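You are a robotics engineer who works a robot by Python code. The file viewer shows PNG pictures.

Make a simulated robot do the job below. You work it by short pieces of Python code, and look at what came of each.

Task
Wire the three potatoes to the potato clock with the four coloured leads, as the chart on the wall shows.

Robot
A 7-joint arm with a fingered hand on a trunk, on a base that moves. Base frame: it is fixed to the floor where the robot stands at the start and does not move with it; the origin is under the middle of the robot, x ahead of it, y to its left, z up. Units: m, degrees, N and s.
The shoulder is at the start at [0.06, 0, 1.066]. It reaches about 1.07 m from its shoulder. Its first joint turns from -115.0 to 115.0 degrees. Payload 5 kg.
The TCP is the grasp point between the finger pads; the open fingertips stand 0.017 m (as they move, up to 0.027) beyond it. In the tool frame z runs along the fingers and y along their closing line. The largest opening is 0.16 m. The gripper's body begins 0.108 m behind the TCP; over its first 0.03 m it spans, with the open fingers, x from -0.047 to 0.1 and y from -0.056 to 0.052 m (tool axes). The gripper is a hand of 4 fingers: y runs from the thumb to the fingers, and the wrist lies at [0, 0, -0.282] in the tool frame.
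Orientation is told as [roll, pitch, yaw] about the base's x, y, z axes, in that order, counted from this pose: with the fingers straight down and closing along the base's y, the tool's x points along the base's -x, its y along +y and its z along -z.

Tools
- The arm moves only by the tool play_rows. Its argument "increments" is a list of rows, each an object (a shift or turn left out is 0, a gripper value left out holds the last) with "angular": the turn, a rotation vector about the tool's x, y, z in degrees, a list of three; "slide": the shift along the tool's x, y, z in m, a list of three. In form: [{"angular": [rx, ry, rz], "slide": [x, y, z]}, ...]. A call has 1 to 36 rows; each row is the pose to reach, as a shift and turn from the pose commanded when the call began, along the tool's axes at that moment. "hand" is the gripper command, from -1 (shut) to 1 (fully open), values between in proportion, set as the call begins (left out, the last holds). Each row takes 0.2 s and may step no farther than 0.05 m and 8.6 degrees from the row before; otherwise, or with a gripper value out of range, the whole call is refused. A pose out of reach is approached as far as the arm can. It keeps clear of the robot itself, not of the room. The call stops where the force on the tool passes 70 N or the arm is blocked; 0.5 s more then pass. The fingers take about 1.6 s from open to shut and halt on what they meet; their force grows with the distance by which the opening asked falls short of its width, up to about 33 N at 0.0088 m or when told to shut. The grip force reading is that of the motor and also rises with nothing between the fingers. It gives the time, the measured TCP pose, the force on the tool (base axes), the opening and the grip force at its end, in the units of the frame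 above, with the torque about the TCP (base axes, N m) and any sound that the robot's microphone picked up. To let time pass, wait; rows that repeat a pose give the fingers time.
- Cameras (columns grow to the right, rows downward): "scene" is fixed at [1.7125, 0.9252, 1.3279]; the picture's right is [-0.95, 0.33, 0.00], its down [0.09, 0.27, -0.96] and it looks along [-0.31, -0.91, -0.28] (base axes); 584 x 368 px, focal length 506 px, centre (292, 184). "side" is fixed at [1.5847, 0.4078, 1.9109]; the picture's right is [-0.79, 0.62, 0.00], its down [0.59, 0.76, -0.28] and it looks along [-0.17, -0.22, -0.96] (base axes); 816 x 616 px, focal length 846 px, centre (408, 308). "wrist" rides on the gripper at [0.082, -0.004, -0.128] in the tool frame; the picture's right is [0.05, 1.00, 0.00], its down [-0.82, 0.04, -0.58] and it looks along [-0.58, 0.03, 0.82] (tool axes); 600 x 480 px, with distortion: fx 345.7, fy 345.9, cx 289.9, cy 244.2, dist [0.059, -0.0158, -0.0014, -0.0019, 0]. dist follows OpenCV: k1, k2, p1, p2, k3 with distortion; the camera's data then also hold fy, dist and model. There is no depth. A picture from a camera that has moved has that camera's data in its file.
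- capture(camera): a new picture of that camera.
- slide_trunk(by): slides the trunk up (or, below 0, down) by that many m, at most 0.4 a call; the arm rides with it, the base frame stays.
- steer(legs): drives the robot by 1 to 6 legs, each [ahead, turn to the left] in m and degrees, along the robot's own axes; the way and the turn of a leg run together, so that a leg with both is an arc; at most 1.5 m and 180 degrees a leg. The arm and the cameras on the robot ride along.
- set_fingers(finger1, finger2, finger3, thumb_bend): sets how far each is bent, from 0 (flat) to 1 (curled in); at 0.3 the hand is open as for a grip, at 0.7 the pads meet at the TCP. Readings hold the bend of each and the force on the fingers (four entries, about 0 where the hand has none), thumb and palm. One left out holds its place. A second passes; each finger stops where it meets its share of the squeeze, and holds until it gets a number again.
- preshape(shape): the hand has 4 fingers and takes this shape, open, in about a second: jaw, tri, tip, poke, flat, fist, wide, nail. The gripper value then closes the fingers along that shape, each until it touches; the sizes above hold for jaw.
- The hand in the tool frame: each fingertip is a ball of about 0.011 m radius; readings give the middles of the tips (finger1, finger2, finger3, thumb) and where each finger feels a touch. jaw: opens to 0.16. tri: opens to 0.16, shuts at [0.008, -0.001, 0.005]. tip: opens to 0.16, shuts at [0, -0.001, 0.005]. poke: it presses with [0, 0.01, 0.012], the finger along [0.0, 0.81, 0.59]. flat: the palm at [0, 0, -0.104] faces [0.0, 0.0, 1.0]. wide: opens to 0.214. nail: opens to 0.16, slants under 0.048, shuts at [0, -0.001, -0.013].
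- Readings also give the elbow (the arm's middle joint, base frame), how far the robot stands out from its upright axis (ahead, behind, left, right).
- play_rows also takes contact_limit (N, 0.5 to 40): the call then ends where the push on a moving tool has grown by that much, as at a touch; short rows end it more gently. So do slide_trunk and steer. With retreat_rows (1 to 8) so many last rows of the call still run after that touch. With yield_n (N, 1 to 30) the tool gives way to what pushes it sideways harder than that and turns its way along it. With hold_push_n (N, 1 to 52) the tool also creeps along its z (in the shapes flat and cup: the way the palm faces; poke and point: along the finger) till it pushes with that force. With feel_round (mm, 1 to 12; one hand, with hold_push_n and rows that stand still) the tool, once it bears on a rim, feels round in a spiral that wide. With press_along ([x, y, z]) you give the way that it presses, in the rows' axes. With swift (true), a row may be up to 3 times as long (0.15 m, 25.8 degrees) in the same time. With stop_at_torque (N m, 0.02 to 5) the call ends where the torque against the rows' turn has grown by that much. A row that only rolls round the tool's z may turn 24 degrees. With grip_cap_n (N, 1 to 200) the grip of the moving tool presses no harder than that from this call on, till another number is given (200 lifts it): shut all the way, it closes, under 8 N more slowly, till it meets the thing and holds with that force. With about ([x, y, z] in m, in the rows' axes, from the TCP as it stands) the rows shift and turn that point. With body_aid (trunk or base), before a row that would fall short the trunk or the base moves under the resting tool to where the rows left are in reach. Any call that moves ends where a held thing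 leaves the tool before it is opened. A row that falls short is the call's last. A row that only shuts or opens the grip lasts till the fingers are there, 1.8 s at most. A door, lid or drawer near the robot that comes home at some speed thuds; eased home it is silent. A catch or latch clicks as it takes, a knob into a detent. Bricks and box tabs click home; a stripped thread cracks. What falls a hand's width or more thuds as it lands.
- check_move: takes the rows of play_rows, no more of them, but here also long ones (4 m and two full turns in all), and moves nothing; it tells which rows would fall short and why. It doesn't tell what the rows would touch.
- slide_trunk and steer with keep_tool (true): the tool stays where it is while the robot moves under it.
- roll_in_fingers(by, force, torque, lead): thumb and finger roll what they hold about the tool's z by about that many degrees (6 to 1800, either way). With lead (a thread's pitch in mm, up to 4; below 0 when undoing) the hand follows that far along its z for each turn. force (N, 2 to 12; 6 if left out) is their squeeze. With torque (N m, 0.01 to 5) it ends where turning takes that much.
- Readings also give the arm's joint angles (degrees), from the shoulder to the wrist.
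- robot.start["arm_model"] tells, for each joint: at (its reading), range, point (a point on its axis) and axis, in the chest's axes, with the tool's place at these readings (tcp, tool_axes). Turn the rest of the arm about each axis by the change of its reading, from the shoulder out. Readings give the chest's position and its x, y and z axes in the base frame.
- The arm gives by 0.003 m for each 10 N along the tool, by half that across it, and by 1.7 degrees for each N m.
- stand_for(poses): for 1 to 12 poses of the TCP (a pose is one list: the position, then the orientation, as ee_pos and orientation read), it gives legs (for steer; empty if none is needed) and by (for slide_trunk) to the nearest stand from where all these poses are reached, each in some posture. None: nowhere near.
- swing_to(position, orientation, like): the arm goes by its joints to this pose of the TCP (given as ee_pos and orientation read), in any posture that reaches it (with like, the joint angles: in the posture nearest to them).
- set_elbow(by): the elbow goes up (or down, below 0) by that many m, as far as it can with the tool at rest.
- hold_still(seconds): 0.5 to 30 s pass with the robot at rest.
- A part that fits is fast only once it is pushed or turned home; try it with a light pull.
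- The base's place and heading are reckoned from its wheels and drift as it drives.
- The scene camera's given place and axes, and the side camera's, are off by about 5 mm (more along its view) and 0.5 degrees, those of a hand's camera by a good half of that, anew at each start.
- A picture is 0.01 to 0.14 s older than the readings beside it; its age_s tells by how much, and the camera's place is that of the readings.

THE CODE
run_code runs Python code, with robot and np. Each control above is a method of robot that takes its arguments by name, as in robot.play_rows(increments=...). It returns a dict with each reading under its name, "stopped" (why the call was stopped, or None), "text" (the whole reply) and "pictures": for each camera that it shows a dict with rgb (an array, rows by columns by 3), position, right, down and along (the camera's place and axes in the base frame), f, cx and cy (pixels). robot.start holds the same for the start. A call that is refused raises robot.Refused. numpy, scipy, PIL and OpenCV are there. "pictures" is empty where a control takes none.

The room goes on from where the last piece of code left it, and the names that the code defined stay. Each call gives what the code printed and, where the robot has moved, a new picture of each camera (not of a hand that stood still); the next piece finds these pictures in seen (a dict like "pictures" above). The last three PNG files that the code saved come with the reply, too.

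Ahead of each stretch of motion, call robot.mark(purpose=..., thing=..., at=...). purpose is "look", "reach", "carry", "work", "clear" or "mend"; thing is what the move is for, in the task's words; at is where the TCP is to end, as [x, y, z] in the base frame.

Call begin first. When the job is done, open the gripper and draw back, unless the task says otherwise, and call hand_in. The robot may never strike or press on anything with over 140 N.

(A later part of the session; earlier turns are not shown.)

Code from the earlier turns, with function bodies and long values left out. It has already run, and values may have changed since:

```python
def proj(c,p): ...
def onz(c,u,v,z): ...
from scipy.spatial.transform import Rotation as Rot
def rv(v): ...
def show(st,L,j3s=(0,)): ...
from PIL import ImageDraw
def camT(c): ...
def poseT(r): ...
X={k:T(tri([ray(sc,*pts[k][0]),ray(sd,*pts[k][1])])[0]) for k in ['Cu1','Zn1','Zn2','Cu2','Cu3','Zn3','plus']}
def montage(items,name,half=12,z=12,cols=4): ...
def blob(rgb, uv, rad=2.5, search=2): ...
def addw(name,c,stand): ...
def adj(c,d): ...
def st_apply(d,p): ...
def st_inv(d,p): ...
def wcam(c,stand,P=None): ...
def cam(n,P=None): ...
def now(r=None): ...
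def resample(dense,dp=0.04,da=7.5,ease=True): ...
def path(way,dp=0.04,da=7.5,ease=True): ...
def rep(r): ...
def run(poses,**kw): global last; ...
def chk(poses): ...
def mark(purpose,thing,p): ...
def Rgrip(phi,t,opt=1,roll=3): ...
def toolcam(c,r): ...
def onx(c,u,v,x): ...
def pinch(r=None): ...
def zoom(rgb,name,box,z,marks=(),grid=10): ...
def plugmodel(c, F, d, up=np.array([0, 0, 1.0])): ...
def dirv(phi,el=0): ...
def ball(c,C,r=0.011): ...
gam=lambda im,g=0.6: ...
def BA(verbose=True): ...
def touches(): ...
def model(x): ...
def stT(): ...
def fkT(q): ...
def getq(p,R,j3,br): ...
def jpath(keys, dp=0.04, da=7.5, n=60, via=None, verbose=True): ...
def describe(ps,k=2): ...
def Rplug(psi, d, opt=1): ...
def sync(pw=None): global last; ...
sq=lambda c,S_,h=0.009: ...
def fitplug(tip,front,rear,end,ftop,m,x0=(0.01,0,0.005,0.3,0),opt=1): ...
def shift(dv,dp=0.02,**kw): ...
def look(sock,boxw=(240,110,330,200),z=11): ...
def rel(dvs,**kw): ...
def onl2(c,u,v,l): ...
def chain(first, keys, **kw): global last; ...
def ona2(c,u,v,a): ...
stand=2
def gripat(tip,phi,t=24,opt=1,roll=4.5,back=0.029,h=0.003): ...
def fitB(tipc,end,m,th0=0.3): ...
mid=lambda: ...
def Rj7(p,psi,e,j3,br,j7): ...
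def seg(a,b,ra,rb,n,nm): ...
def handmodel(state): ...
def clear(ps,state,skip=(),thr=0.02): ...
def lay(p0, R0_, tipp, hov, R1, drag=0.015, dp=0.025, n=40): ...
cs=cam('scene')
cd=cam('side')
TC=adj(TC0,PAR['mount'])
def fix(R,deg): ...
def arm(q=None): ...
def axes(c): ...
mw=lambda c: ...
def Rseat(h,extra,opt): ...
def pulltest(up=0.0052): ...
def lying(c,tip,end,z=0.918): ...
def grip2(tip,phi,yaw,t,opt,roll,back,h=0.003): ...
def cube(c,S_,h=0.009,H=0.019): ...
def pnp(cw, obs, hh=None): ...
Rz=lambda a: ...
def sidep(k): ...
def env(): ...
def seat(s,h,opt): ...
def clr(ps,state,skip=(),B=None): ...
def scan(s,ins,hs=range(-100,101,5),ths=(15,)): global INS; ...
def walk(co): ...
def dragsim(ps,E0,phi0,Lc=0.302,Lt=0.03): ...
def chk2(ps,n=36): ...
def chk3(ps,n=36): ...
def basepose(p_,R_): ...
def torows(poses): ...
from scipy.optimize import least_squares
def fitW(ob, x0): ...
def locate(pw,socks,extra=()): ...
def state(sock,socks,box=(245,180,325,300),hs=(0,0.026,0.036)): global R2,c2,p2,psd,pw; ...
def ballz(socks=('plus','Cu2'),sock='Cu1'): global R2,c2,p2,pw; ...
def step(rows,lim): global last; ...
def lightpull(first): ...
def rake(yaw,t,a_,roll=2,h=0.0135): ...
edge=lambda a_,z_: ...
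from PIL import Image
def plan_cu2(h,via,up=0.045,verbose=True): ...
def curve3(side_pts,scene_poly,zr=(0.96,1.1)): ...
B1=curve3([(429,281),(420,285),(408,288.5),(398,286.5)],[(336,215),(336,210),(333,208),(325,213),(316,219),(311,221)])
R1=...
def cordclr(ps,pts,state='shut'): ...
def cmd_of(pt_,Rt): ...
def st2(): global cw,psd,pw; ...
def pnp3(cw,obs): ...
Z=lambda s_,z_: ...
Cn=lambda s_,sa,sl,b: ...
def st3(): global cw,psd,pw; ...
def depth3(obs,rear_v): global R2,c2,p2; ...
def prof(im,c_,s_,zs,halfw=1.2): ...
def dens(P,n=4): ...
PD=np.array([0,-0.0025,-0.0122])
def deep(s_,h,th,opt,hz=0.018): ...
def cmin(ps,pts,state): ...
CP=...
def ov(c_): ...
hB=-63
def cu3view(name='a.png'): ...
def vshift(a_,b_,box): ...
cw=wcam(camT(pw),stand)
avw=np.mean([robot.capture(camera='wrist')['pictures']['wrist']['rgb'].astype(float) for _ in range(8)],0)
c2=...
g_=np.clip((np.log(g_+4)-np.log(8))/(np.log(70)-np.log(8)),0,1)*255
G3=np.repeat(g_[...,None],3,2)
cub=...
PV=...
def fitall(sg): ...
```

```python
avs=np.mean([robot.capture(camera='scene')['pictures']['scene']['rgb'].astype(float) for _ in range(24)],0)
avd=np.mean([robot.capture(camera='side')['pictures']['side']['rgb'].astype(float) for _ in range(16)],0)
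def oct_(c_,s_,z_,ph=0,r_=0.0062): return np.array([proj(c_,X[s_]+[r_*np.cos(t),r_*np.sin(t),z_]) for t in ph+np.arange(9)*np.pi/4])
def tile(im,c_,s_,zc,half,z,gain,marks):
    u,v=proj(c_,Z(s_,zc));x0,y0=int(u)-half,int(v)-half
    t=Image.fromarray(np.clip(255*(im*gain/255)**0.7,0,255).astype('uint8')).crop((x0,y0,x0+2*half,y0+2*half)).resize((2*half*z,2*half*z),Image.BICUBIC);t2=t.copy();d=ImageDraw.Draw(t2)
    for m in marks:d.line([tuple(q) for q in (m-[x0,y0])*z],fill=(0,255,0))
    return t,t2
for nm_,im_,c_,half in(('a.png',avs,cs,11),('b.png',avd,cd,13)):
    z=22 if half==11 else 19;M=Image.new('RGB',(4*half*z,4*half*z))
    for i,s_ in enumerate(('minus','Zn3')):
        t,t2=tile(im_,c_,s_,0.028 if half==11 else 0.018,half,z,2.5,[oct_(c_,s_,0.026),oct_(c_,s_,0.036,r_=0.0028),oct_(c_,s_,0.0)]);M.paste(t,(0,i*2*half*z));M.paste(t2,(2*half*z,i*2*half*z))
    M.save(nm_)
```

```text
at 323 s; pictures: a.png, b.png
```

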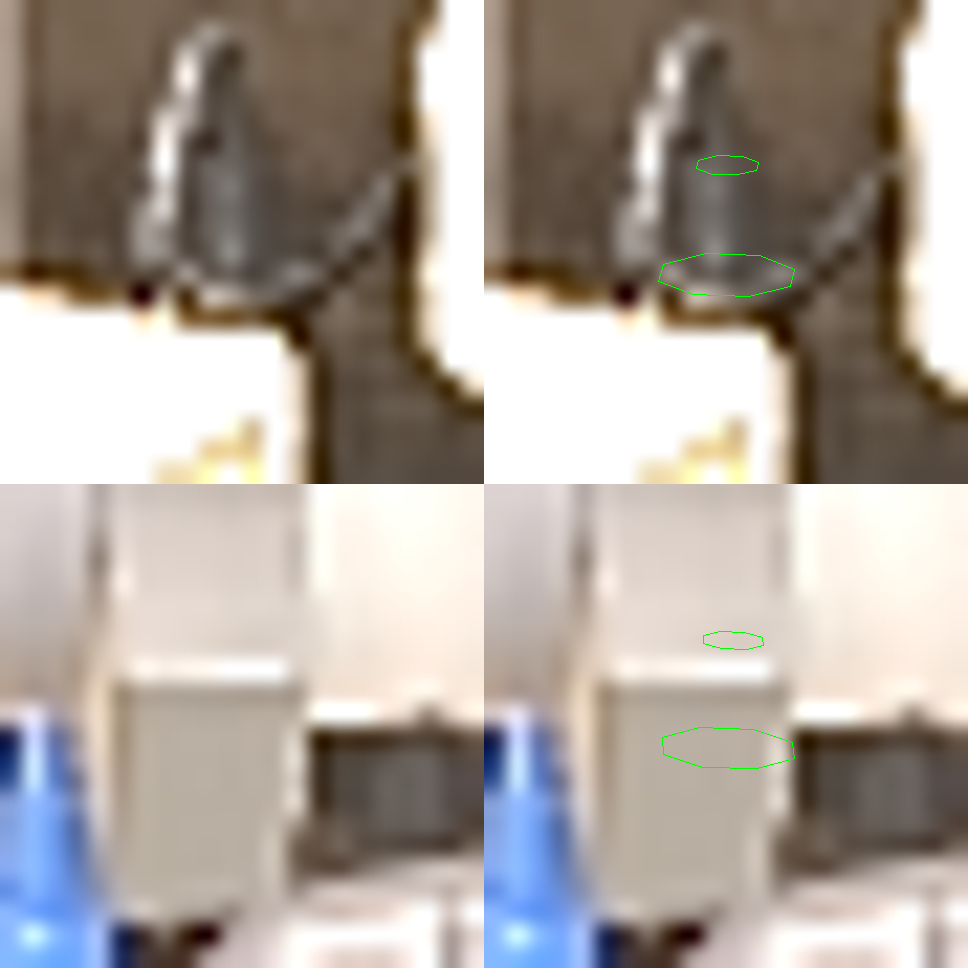

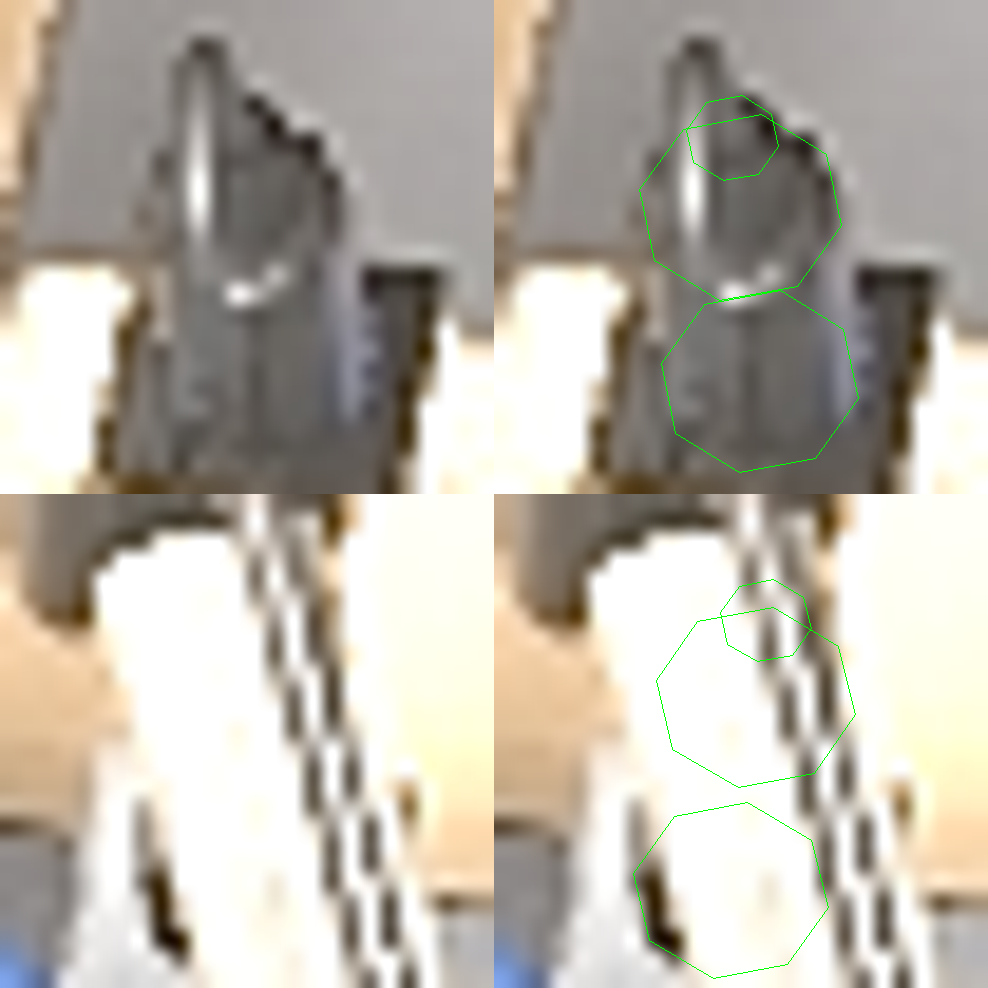

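```python
zoom(gam(avw,0.6),'a.png',(155,345,245,445),11,[oct_(c2,'Cu2',0.0),oct_(c2,'Cu2',0.026),np.array([proj(c2,Cn('Cu2',sa,sl,0)) for sa,sl in((1,1),(1,-1),(-1,-1),(-1,1),(1,1))])],5)
zoom(gam(avw,0.6),'b.png',(155,345,245,445),11,[],5)
zoom(gam(avw,0.4),'c.png',(0,162,100,236),11,[oct_(c2,'minus',0.0,0.2),oct_(c2,'minus',0.026,0.2),np.array([proj(c2,Cn('minus',sa,sl,0)) for sa,sl in((1,1),(1,-1),(-1,-1),(-1,1),(1,1))])],5)
```

```text
at 323 s; pictures: a.png, b.png, c.png
```

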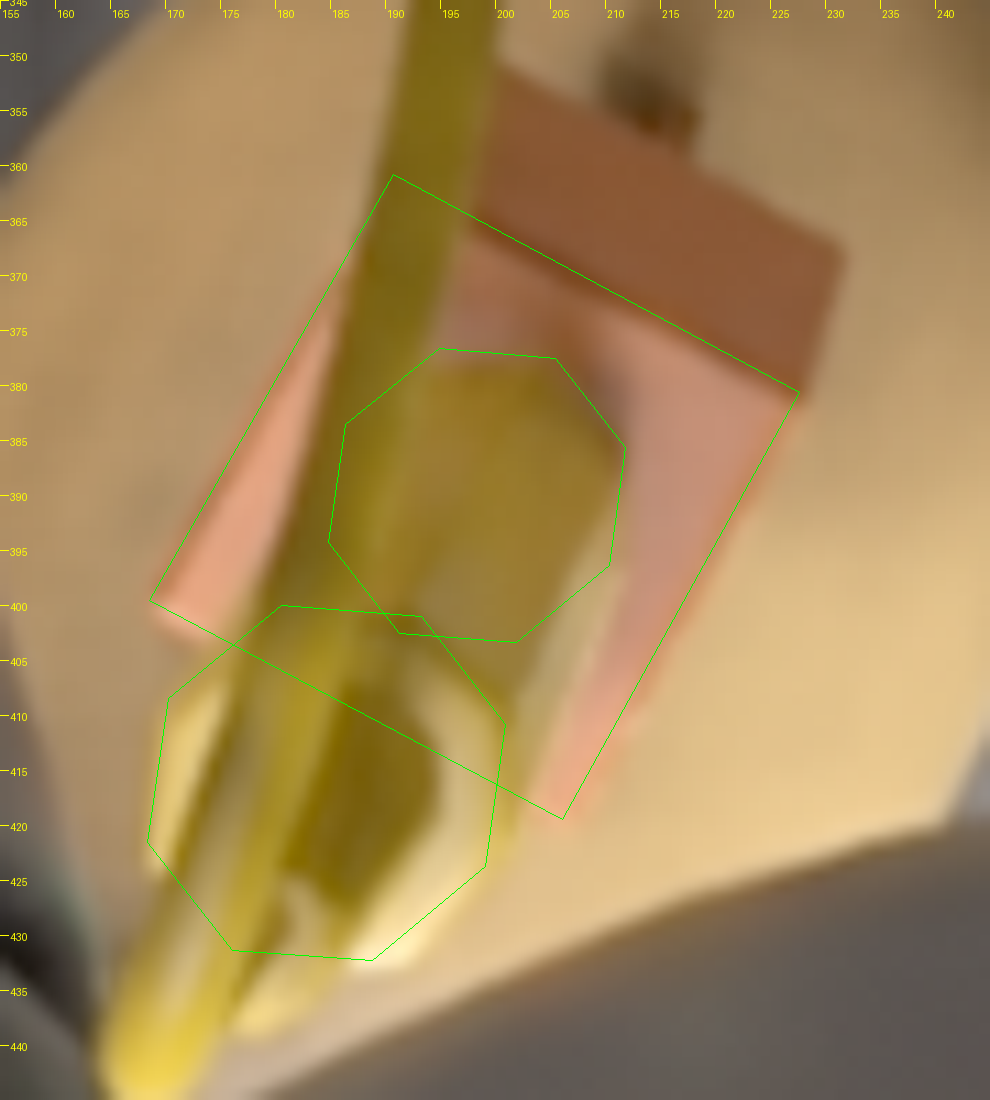

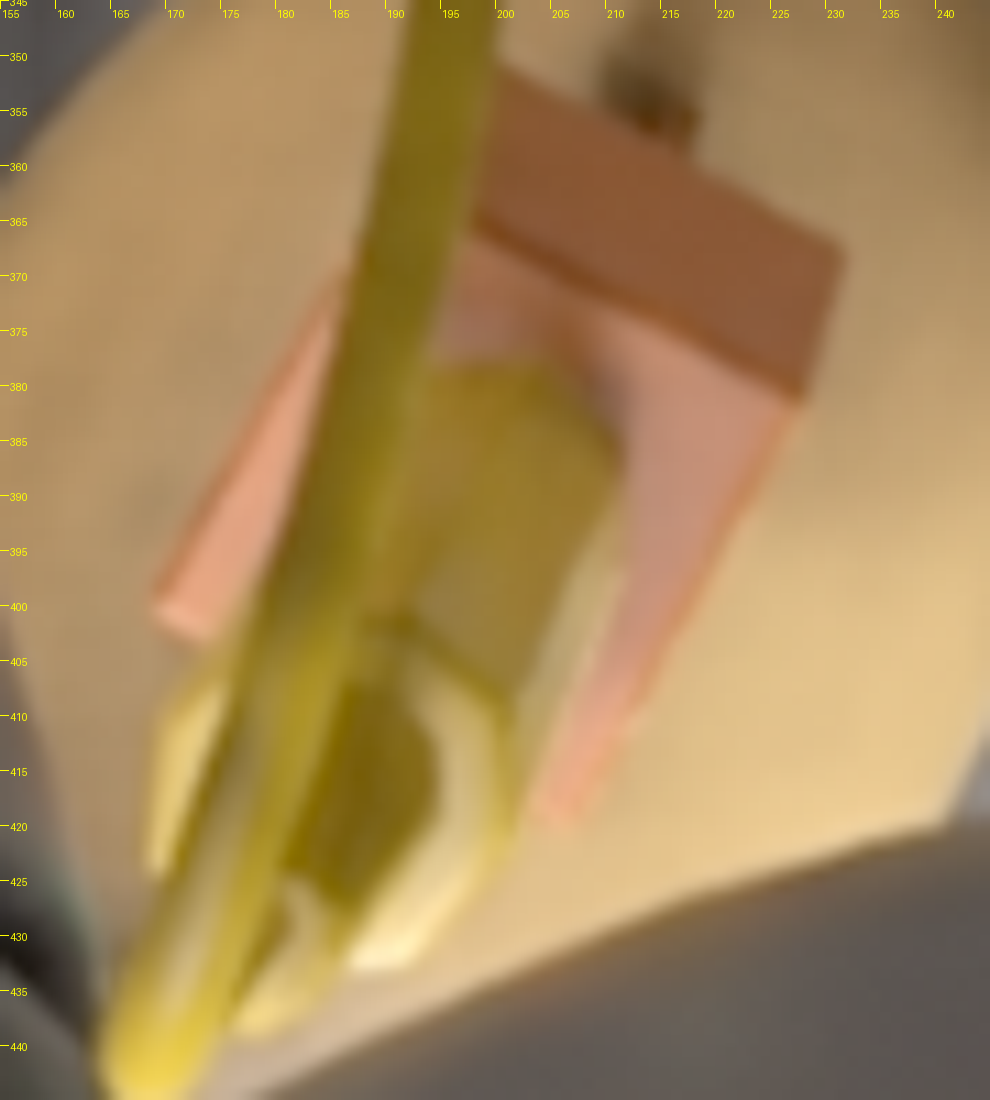

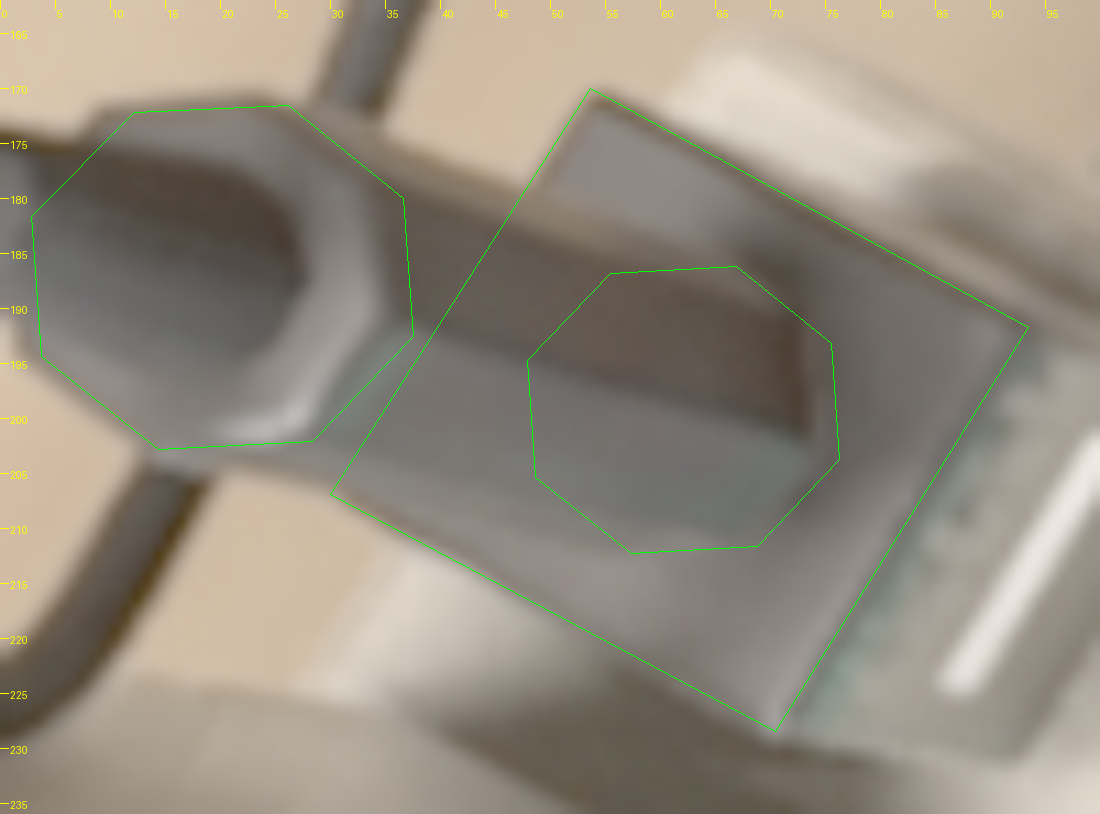

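```python
B_=env()
KL=dens(np.array([(0.162,-0.073,1.052),(0.167,-0.065,1.045),(0.171,-0.06,1.02),(0.18,-0.057,0.998),(0.186,-0.075,0.988),(0.185,-0.11,0.995)]))
for opt in(1,-1):
  for th_ in(45,55,65,75,85):
    o=[]
    for h in range(-130,131,10):
        P_=deep('minus',h,th_,opt,0.019);back=[(P_[0]+[0,0,k_],P_[1]) for k_ in(-0.003,0.015,0.03,0.05,0.08)]
        a_=clr(back,'open',('minus',),B_);b_=clr(back[:1],'shut',('minus',),B_);c_=cmin(back,KL,'open')
        if min(a_[0],b_[0])>0.001:o.append('%d:%.0f/%.0f/c%.0f'%(h,a_[0]*1000,b_[0]*1000,c_*1000))
    print('A' if opt>0 else 'B',th_,' '.join(o))
for z_ in(0.98,0.99,1.0,1.01,1.02):print(z_,onz(c2,3,225,z_),onz(c2,15,208,z_),onz(c2,33,168,z_))
```

```text
A 45 -70:2/1/c1
A 55 -100:4/4/c10 -90:3/3/c8 -80:6/7/c5 -70:2/5/c1
A 65 -100:4/4/c10 -90:8/7/c8 -80:6/7/c5 -70:2/4/c1
A 75 -100:4/4/c10 -90:8/7/c8 -80:6/7/c5 -70:2/4/c1
A 85 -100:4/4/c10 -90:8/7/c8 -80:6/6/c5 -70:2/4/c1
B 45 70:1/3/c11 80:5/5/c10 90:7/8/c8 100:5/6/c4 110:1/4/c0
B 55 70:1/3/c11 80:5/5/c10 90:9/8/c8 100:6/6/c4 110:1/4/c0
B 65 80:5/5/c10 90:9/8/c8 100:6/6/c4 110:1/4/c0
B 75 80:5/5/c10 90:9/8/c8 100:6/6/c4 110:2/4/c0
B 85 80:5/5/c10 90:8/7/c8 100:6/6/c4 110:2/4/c1
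0.98 [ 0.188  -0.0495  0.98  ] [ 0.1876 -0.0594  0.98  ] [ 0.1907 -0.0809  0.98  ]
0.99 [ 0.1815 -0.0521  0.99  ] [ 0.1811 -0.0615  0.99  ] [ 0.184  -0.0818  0.99  ]
1.0 [ 0.1749 -0.0547  1.    ] [ 0.1746 -0.0636  1.    ] [ 0.1773 -0.0827  1.    ]
1.01 [ 0.1684 -0.0574  1.01  ] [ 0.1681 -0.0657  1.01  ] [ 0.1706 -0.0836  1.01  ]
1.02 [ 0.1618 -0.06    1.02  ] [ 0.1615 -0.0678  1.02  ] [ 0.1639 -0.0846  1.02  ]
at 323 s; pictures: none, as the robot has not moved
```

```python
Pm=deep('minus',-90,68,1,0.019);preM=(Pm[0]+[0,0,0.05],Pm[1])
show(stT(),[('minus',Pm)],(-45,-30,-15))
p,R=now()
ps=chain([(p-0.006*dirv(hB)+[0,0,0.03],R),(p-0.012*dirv(hB)+[0,0,0.075],R)],[(preM[0]+[0,0,0.045],Pm[1],-30,1)],via=[(0,0.5,(0.105,-0.095,1.14))])
ps=resample([now()]+ps+[preM],da=8)
clear(ps,'open',thr=0.04);cordclr(ps,np.r_[CP,KL],'open');describe(ps,3)
ok=chk2(ps+[Pm,(Pm[0]-[0,0,0.006],Pm[1])])
```

```text
(np.float64(-0.42333648601933127), np.float64(0.10869918690326667), np.float64(1.2647343632767571), np.float64(-17.396834767513706))
 minus     [-45, 46, -45, 106, 4, 42, -29] [-155, -42, 173] | [-34, 40, -30, 106, -16, 41, -13] [-175, -41, -172] | [-22, 37, -15, 106, -33, 43, -1] [170, -43, -159]
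miss 0.000 qmin [ -54.   13.  -47.  104.  -70.   22. -159.] qmax [-34.  30. -30. 136. -24.  54. -17.] end [-34.  30. -30. 104. -24.  54. -17.]
clearance mm: {'Cu3plug': '4 f2@0', 'display': '18 thumb@0', 'Cu3': '19 thumb@0', 'Zn3plug': '22 f2@0', 'minusplug': '25 thumb@0', 'Zn2plug': '29 idle@12', 'Zn3': '29 f2@0', 'Cu2plug': '34 thumb@0'}
-11t 4t 35t 44f 48f 52f 56f 59f 62f 59f 49i 42i 40i 36i 27i 30i 36i 26i 29i 42i 59i 73f 72f 71f 68f 65f 61f 58f 50f 25f 14f
[ 0.068 -0.117  1.019] z [ 0.25 -0.56 -0.79] x [ 0.37 -0.69  0.62] low idle 0.993 cam 1.165
[ 0.066 -0.108  1.088] z [ 0.26 -0.55 -0.79] x [ 0.22 -0.76  0.61] low idle 1.052 cam 1.235
[ 0.074 -0.105  1.108] z [ 0.26 -0.53 -0.8 ] x [-0.16 -0.85  0.51] low idle 1.048 cam 1.246
[ 0.083 -0.102  1.124] z [ 0.26 -0.52 -0.82] x [-0.53 -0.78  0.33] low idle 1.051 cam 1.245
[ 0.093 -0.099  1.135] z [ 0.24 -0.51 -0.83] x [-0.81 -0.57  0.12] low idle 1.060 cam 1.237
[ 0.104 -0.095  1.14 ] z [ 0.2  -0.5  -0.84] x [-0.96 -0.25 -0.08] low idle 1.067 cam 1.223
[ 0.116 -0.092  1.139] z [ 0.16 -0.49 -0.86] x [-0.96  0.12 -0.25] low idle 1.070 cam 1.206
[ 0.129 -0.089  1.134] z [ 0.11 -0.47 -0.88] x [-0.8   0.48 -0.36] low idle 1.076 cam 1.192
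[ 0.143 -0.086  1.124] z [ 0.06 -0.44 -0.9 ] x [-0.5   0.76 -0.41] low idle 1.082 cam 1.180
[ 0.157 -0.082  1.109] z [ 0.01 -0.39 -0.92] x [-0.12  0.91 -0.39] low idle 1.083 cam 1.169
[ 0.162 -0.081  1.058] z [ 0.   -0.37 -0.93] x [-0.    0.93 -0.37] low idle 1.036 cam 1.121
33 every row is in reach
at 323 s; pictures: scene, wrist, side
```

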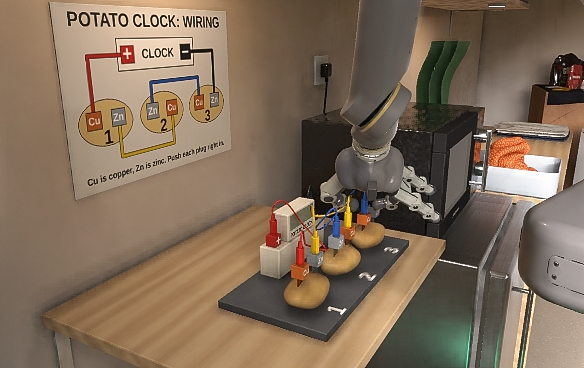

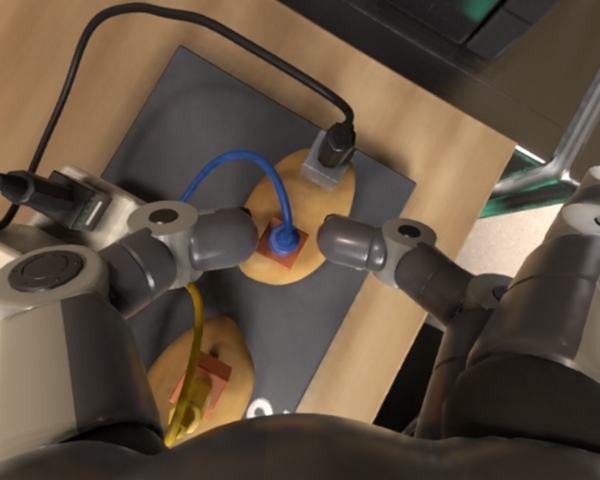

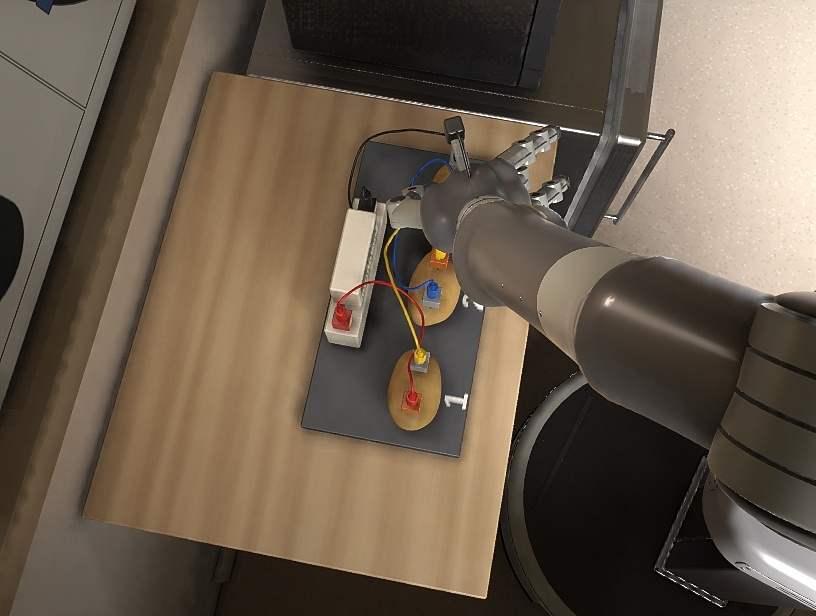

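```python
p,R=now()
ps=chain([(p-0.006*dirv(hB)+[0,0,0.035],R),(p-0.012*dirv(hB)+[0,0,0.09],R)],[(preM[0]+[0,0,0.05],Pm[1],-30,1)],via=[(0,0.45,(0.1,-0.097,1.16))])
ps=resample([now()]+ps+[preM],da=8)
clear(ps,'open',thr=0.04);cordclr(ps,np.r_[CP,KL,B1,R1],'open')
if chk2(ps+[Pm]):
    mark('mend','black lead',Pm[0]);run(ps)
    pw=sync();cw=wcam(camT(pw),stand)
    mk=[proj(cw,Cn(s_,sa,sl,0)) for s_ in('Cu3','Zn3','Cu2','minus') for sa in(1,-1) for sl in(1,-1)]+[proj(cw,X['clkTopFR']),oct_(cw,'minus',0.026)]
    zoom(gam(pw['rgb'],0.6),'a.png',(60,60,360,260),3.8,mk,10)
```

```text
miss 0.000 qmin [ -54.    9.  -47.  104.  -68.   25. -163.] qmax [-34.  29. -30. 136. -25.  54. -17.] end [-34.  29. -30. 104. -25.  54. -17.]
clearance mm: {'Cu3plug': '4 f2@0', 'display': '18 thumb@0', 'Cu3': '19 thumb@0', 'Zn3plug': '21 f2@0', 'minusplug': '24 thumb@0', 'Zn3': '29 f2@0', 'Cu2plug': '34 thumb@0'}
-11t 4t 37t 56t 61f 66f 70f 75f 79f 74i 64i 58i 50i 44i 46i 46i 47i 47i 44i 50i 49i 51i 60i 73i 84f 79f 75f 69f 63f 50f 25f 14f
33 every row is in reach
stop None | p [ 0.1645 -0.0799  1.0618] | F [ 0.1601 -0.2727  0.5   ] | w 0.0232 g 0.0 | ff [0.0, 0.0, 0.0, 0.0, 0.1, 0.0] | q [-46.2, 40.0, -46.5, 105.0, -3.8, 48.6, -28.8]
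   tips [[0.0299, 0.1218, -0.0131], [0.0004, 0.0216, -0.012], [-0.0298, 0.1245, -0.0144], [0.0, -0.0236, -0.014]] {"joints allow a turn about the tool's z of": [270.0, -170.0], 'stops so far': '2, the hardest at 73 N'}
at 331 s; pictures: scene, wrist, side, a.png
```

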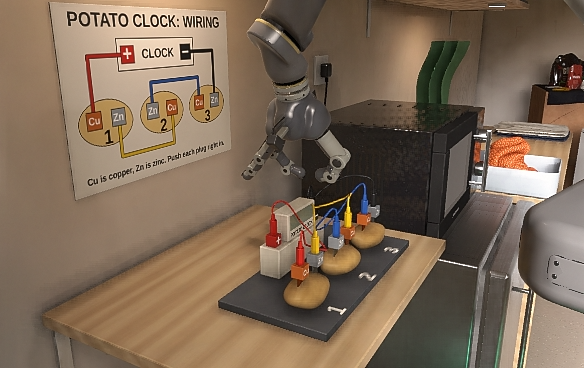

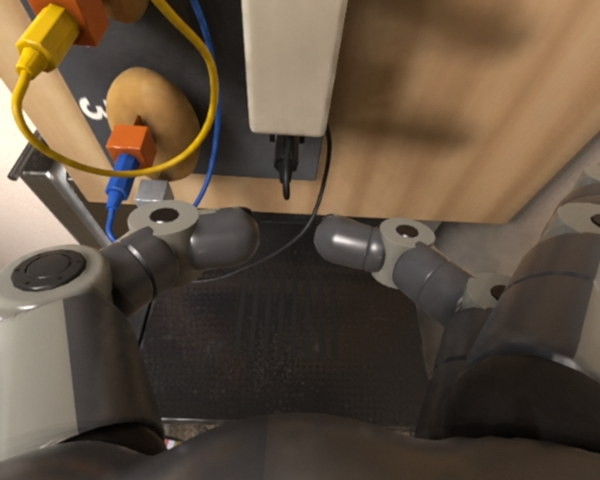

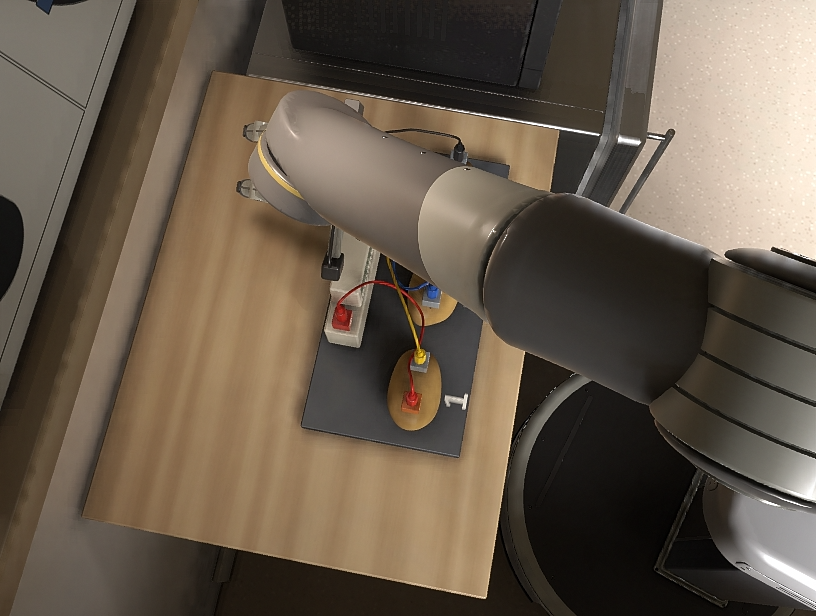

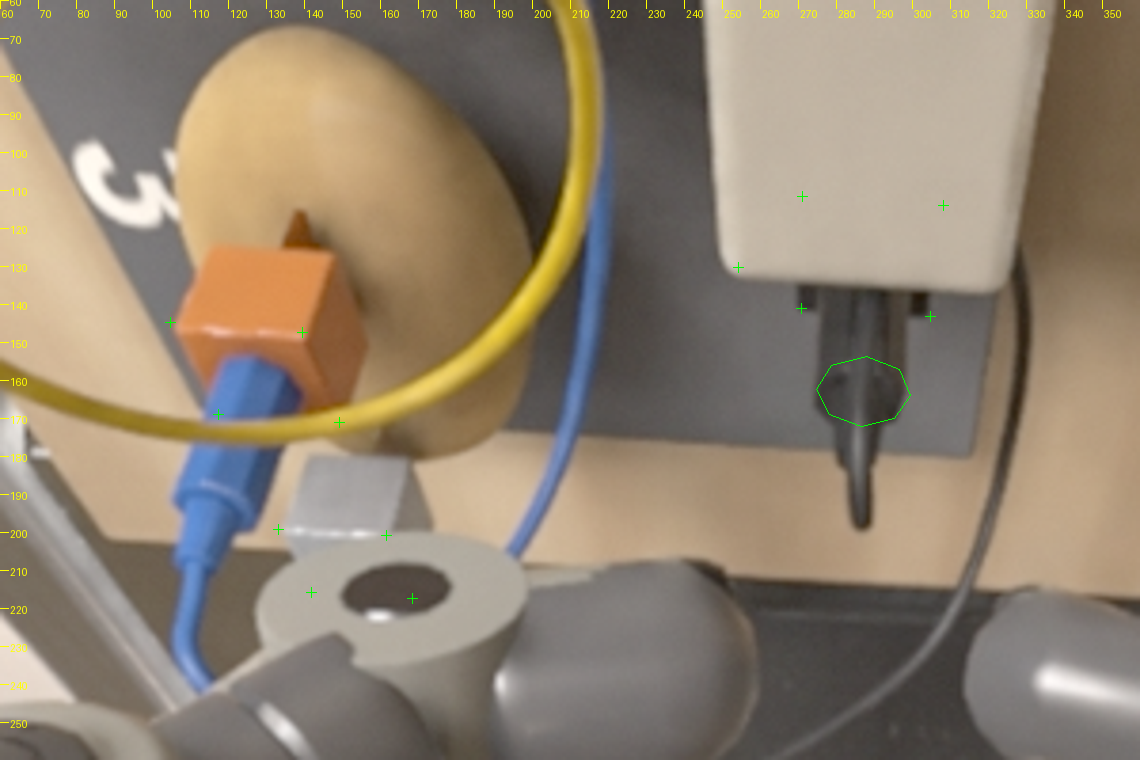

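```python
zoom(gam(pw['rgb'],0.5),'a.png',(260,125,315,205),12,[],5)
zoom(gam(pw['rgb'],0.7),'b.png',(98,118,180,210),10,[],5)
c2,p2,R2=pnp(cw,[('Cu3',-1,1,0,106.8,146),('Cu3',1,1,0,140.5,148.3),('Cu3',-1,1,1,116,124.5),('Cu3',1,1,1,147.5,126),('Zn3',-1,1,0,135,199.8),('Zn3',1,1,0,162.8,201),('minus',-1,-1,0,270.5,141.5),('minus',1,-1,0,304.3,143.3)])
print(p2-preM[0],np.degrees(Rot.from_matrix(R2@Pm[1].T).as_rotvec()))
```

```text
shift mm [0.6315 1.5258 0.9499] turn [-0.1134 -0.0868 -0.2541] cube [ 9.4781 19.1942] res [-0.1  0.1 -0.1  0.1  0.1 -0.5  0.6  0.4 -0.3 -0.1 -0.3  0.3  0.3 -0.2
 -0.2  0. ]
[-0.0007  0.0029  0.0038] [-0.2957  0.1849 -0.0159]
at 331 s; pictures: a.png, b.png
```

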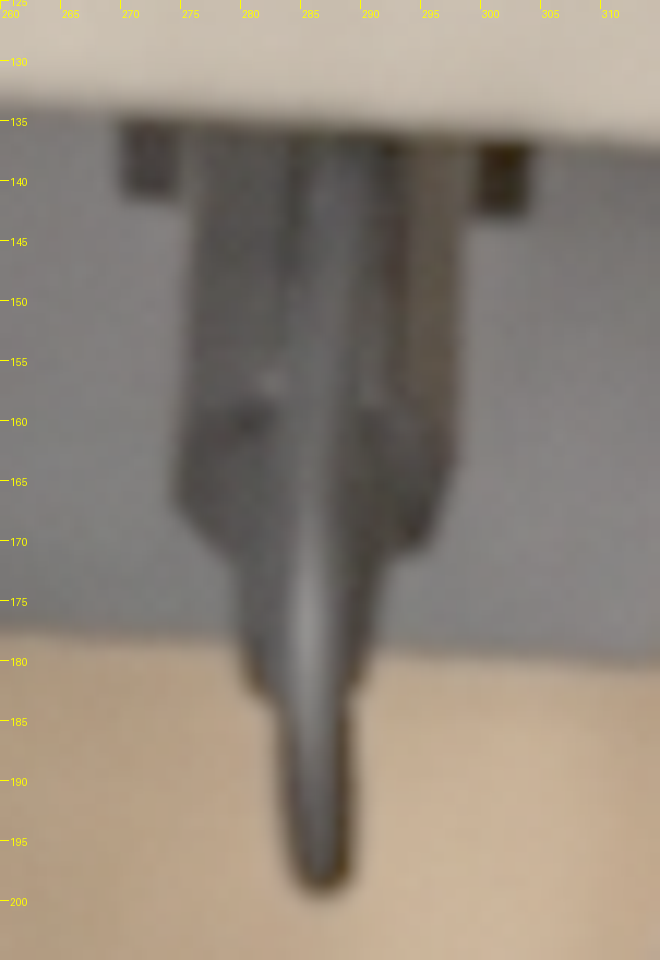

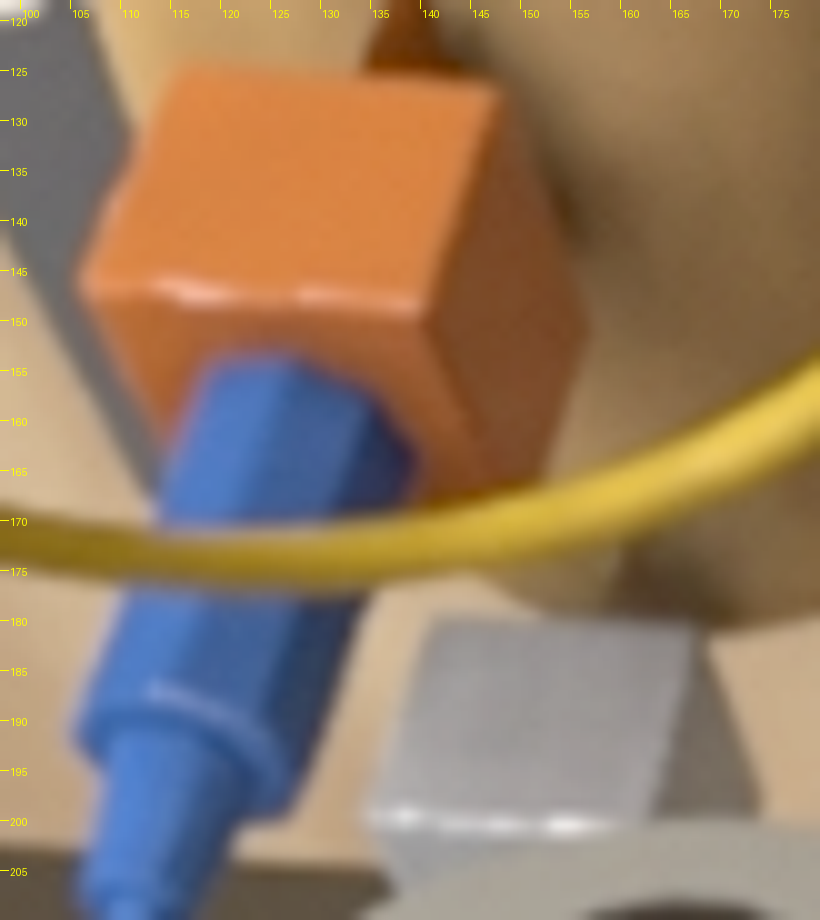

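```python
for g_ in(0,0.001,0.002,0.003):
    print(g_,'minus rear off now',np.round((onz(c2,286.1,165,X['minus'][2]+g_+0.026)-X['minus'])[:2]*1000,1),'earlier',np.round(np.array([0.6,0.5])+g_*1000*np.array([-0.67,-0.17]),1),
     '| Cu3 foot radii',[round(np.linalg.norm((onz(c2,u,v,X['Cu3'][2]+g_)-X['Cu3'])[:2])*1000,1) for u,v in((119,153.5),(127.5,153),(135.5,158),(140,164.5))])
```

```text
0 minus rear off now [-0.3 -1.1] earlier [0.6 0.5] | Cu3 foot radii [np.float64(6.2), np.float64(5.2), np.float64(4.4), np.float64(6.3)]
0.001 minus rear off now [-0.3 -0.1] earlier [-0.1  0.3] | Cu3 foot radii [np.float64(6.6), np.float64(6.3), np.float64(5.3), np.float64(6.2)]
0.002 minus rear off now [-0.3  0.9] earlier [-0.7  0.2] | Cu3 foot radii [np.float64(7.1), np.float64(7.4), np.float64(6.3), np.float64(6.4)]
0.003 minus rear off now [-0.3  1.9] earlier [-1.4 -0. ] | Cu3 foot radii [np.float64(7.7), np.float64(8.5), np.float64(7.4), np.float64(6.8)]
at 331 s; pictures: none, as the robot has not moved
```

```python
tg=cmd_of(X['minus']+[-0.0002,0,0.0195]-R2@PD,R2);p,R=now();dv=tg[0]-p;print(dv)
r=rel([dv*[0.6,0.6,0.15],dv*[1,1,0.35],dv*[1,1,0.55],dv*[1,1,0.75],dv*[1,1,0.9],dv],contact_limit=4)
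pw=sync();cw=wcam(camT(pw),stand)
zoom(gam(pw['rgb'],0.55),'a.png',(225,170,350,300),7,[proj(TC,PD)],10)
mk=[proj(cw,Cn(s_,sa,sl,0)) for s_ in('Cu3','Cu2') for sa in(1,-1) for sl in(1,-1)]
zoom(gam(pw['rgb'],0.7),'b.png',(0,60,200,260),5,mk,10)
```

```text
[ 0.0004 -0.0029 -0.0533]
stop None | p [ 0.1627 -0.0821  1.0077] | F [ 0.8663 -1.2882 -0.5   ] | w 0.0232 g 0.1 | ff [0.1, 0.0, 0.1, 0.1, 0.1, 0.0] | q [-43.1, 44.9, -42.6, 105.5, 0.3, 42.0, -26.8]
   tips [[0.0299, 0.1218, -0.0131], [0.0004, 0.0216, -0.012], [-0.0298, 0.1245, -0.0144], [0.0, -0.0236, -0.014]] {"joints allow a turn about the tool's z of": [260.0, -180.0], 'stops so far': '2, the hardest at 73 N'}
at 333 s; pictures: scene, wrist, side, a.png, b.png
```

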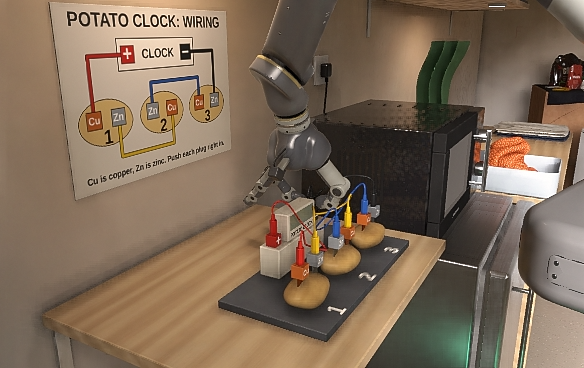

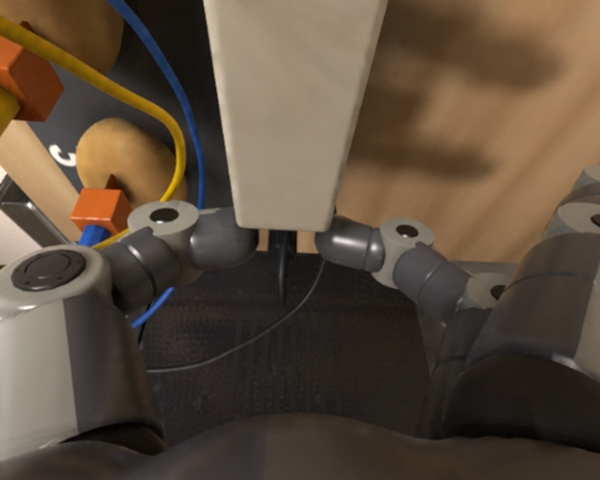

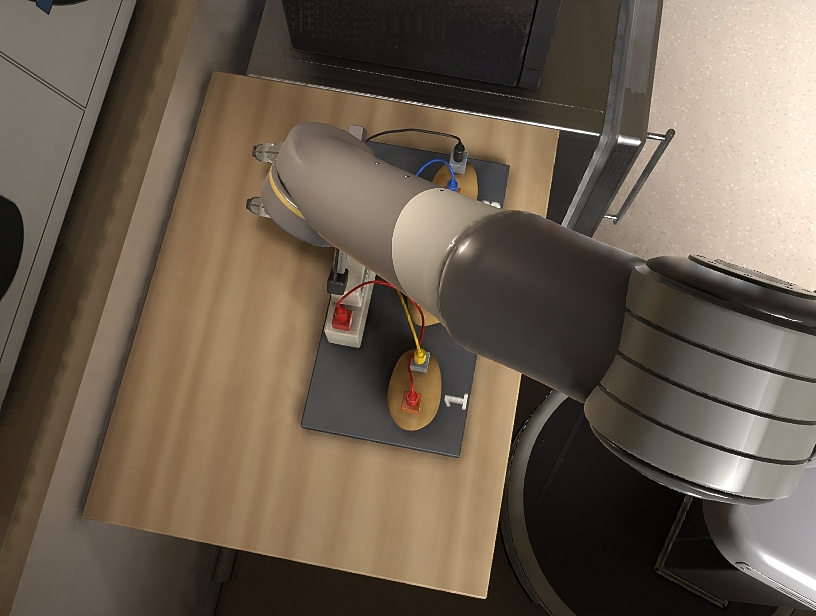

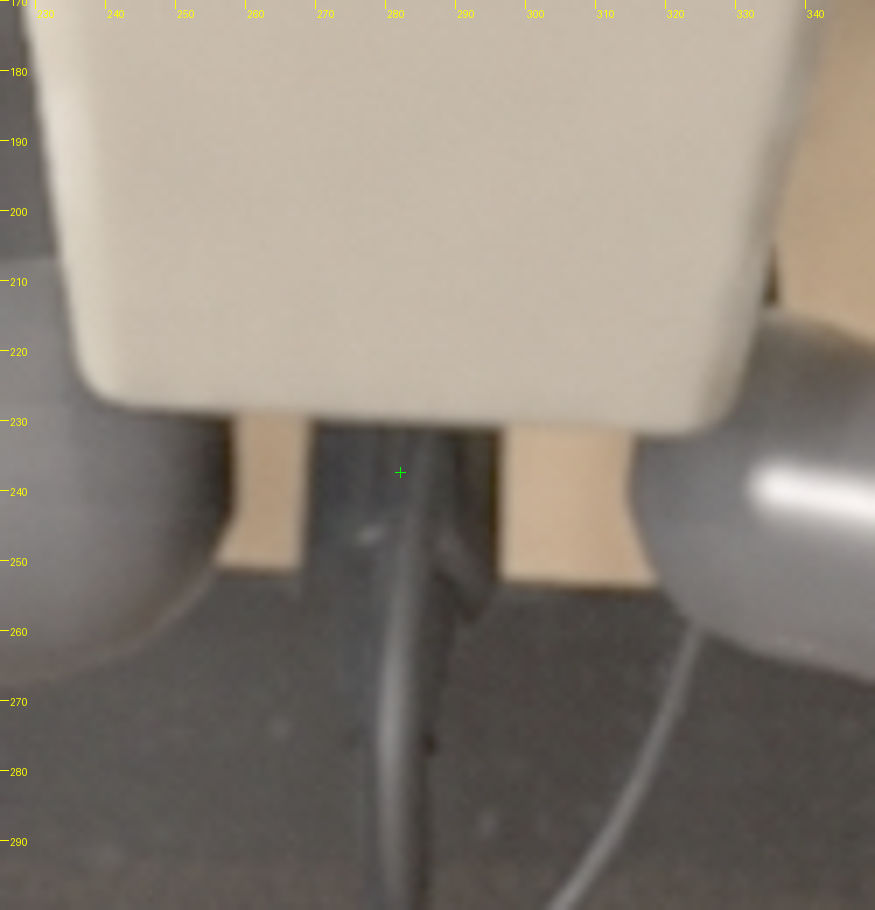

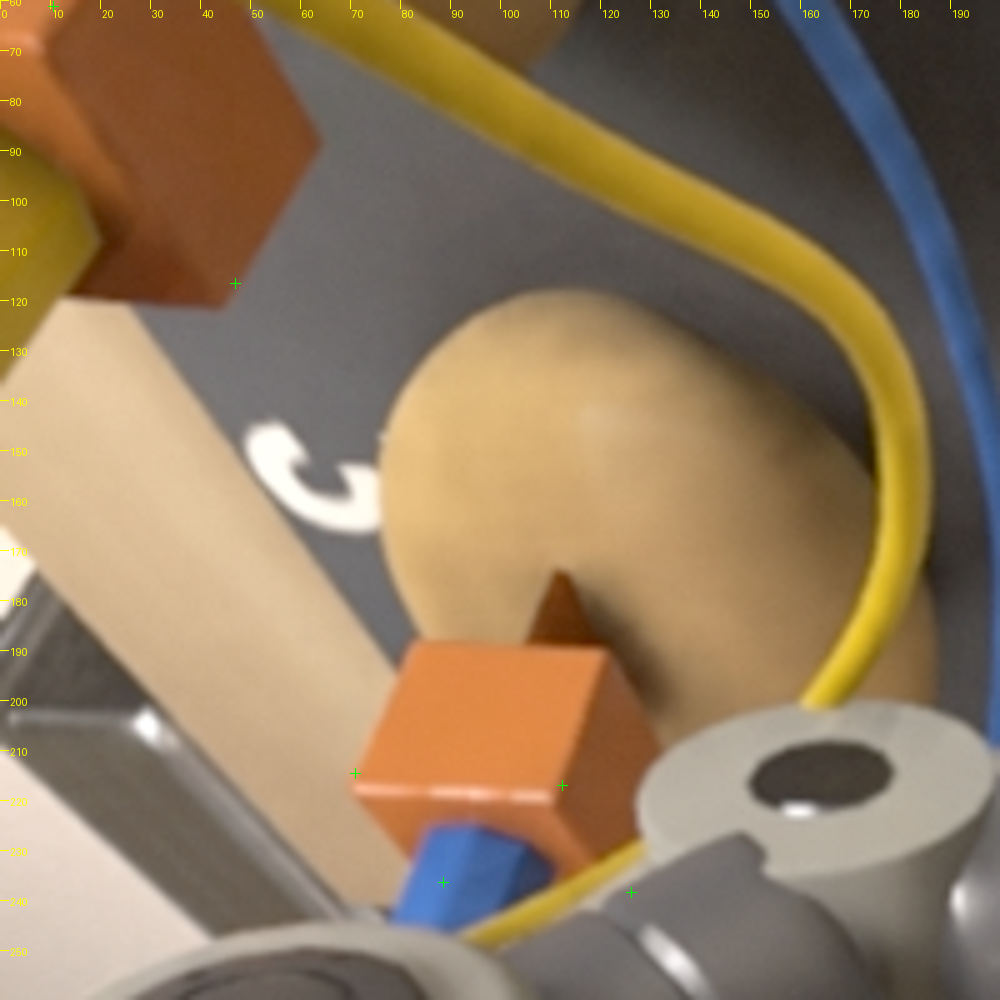

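```python
c2,p2,R2=pnp(cw,[('Cu3',-1,1,0,70.3,217.8),('Cu3',1,1,0,111,219.8),('Cu3',-1,1,1,83,188),('Cu3',1,1,1,121.5,189.5),('Cu2',1,1,0,8.5,68),('Cu2',1,-1,0,44.8,122),('Cu2',1,-1,1,64.5,88)])
PD2=np.array([-0.001,-0.0014,-0.0125])
e=p2+R2@PD2-X['minus'];print(e,proj(TC,PD2),proj(c2,Z('minus',0.0195)),proj(c2,Z('minus',0.0273)+[0,0.0057,0]))
```

```text
shift mm [ 1.4537  1.9113 -0.1681] turn [-0.1066 -0.2444 -0.1774] cube [ 9.5686 19.2419] res [-0.5 -0.1 -0.2  0.   0.3 -0.3  0.3  0.5 -0.   0.2  0.  -0.2  0.2 -0.2]
[ 0.0001 -0.0015  0.0192] [284.6881 239.9004] [284.4571 238.6841] [284.3448 247.2977]
at 333 s; pictures: none, as the robot has not moved
```

```python
r=rel([(-0.0009,0.0011,0)],hand=-1,grip_cap_n=200)
pw=sync();z0=now()[0][2]
def mview(name='a.png'):
    im=np.mean([robot.capture(camera='wrist')['pictures']['wrist']['rgb'].astype(float) for _ in range(4)],0)
    zoom(gam(im,0.5),name,(230,205,340,315),8,[],10);return im
w0=mview()
```

```text
stop None | p [ 0.1638 -0.0807  1.0064] | F [-0.0095  0.1411 -0.1   ] | w 0.0109 g 5.1 | ff [0.0, 1.1, 0.0, 0.1, 1.2, 0.0] | q [-43.2, 44.9, -42.6, 105.7, 0.3, 41.9, -26.7]
   tips [[0.0295, 0.1204, -0.0111], [0.0003, 0.0152, -0.0113], [-0.0298, 0.1245, -0.0144], [-0.0003, -0.0197, -0.0131]] {'touch': [None, [-0.0002, 0.0047, -0.0105], None, [-0.0012, -0.0084, -0.0127]], "joints allow a turn about the tool's z of": [260.0, -180.0], 'stops so far': '2, the hardest at 73 N'}
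at 334 s; pictures: scene, wrist, side, a.png
```

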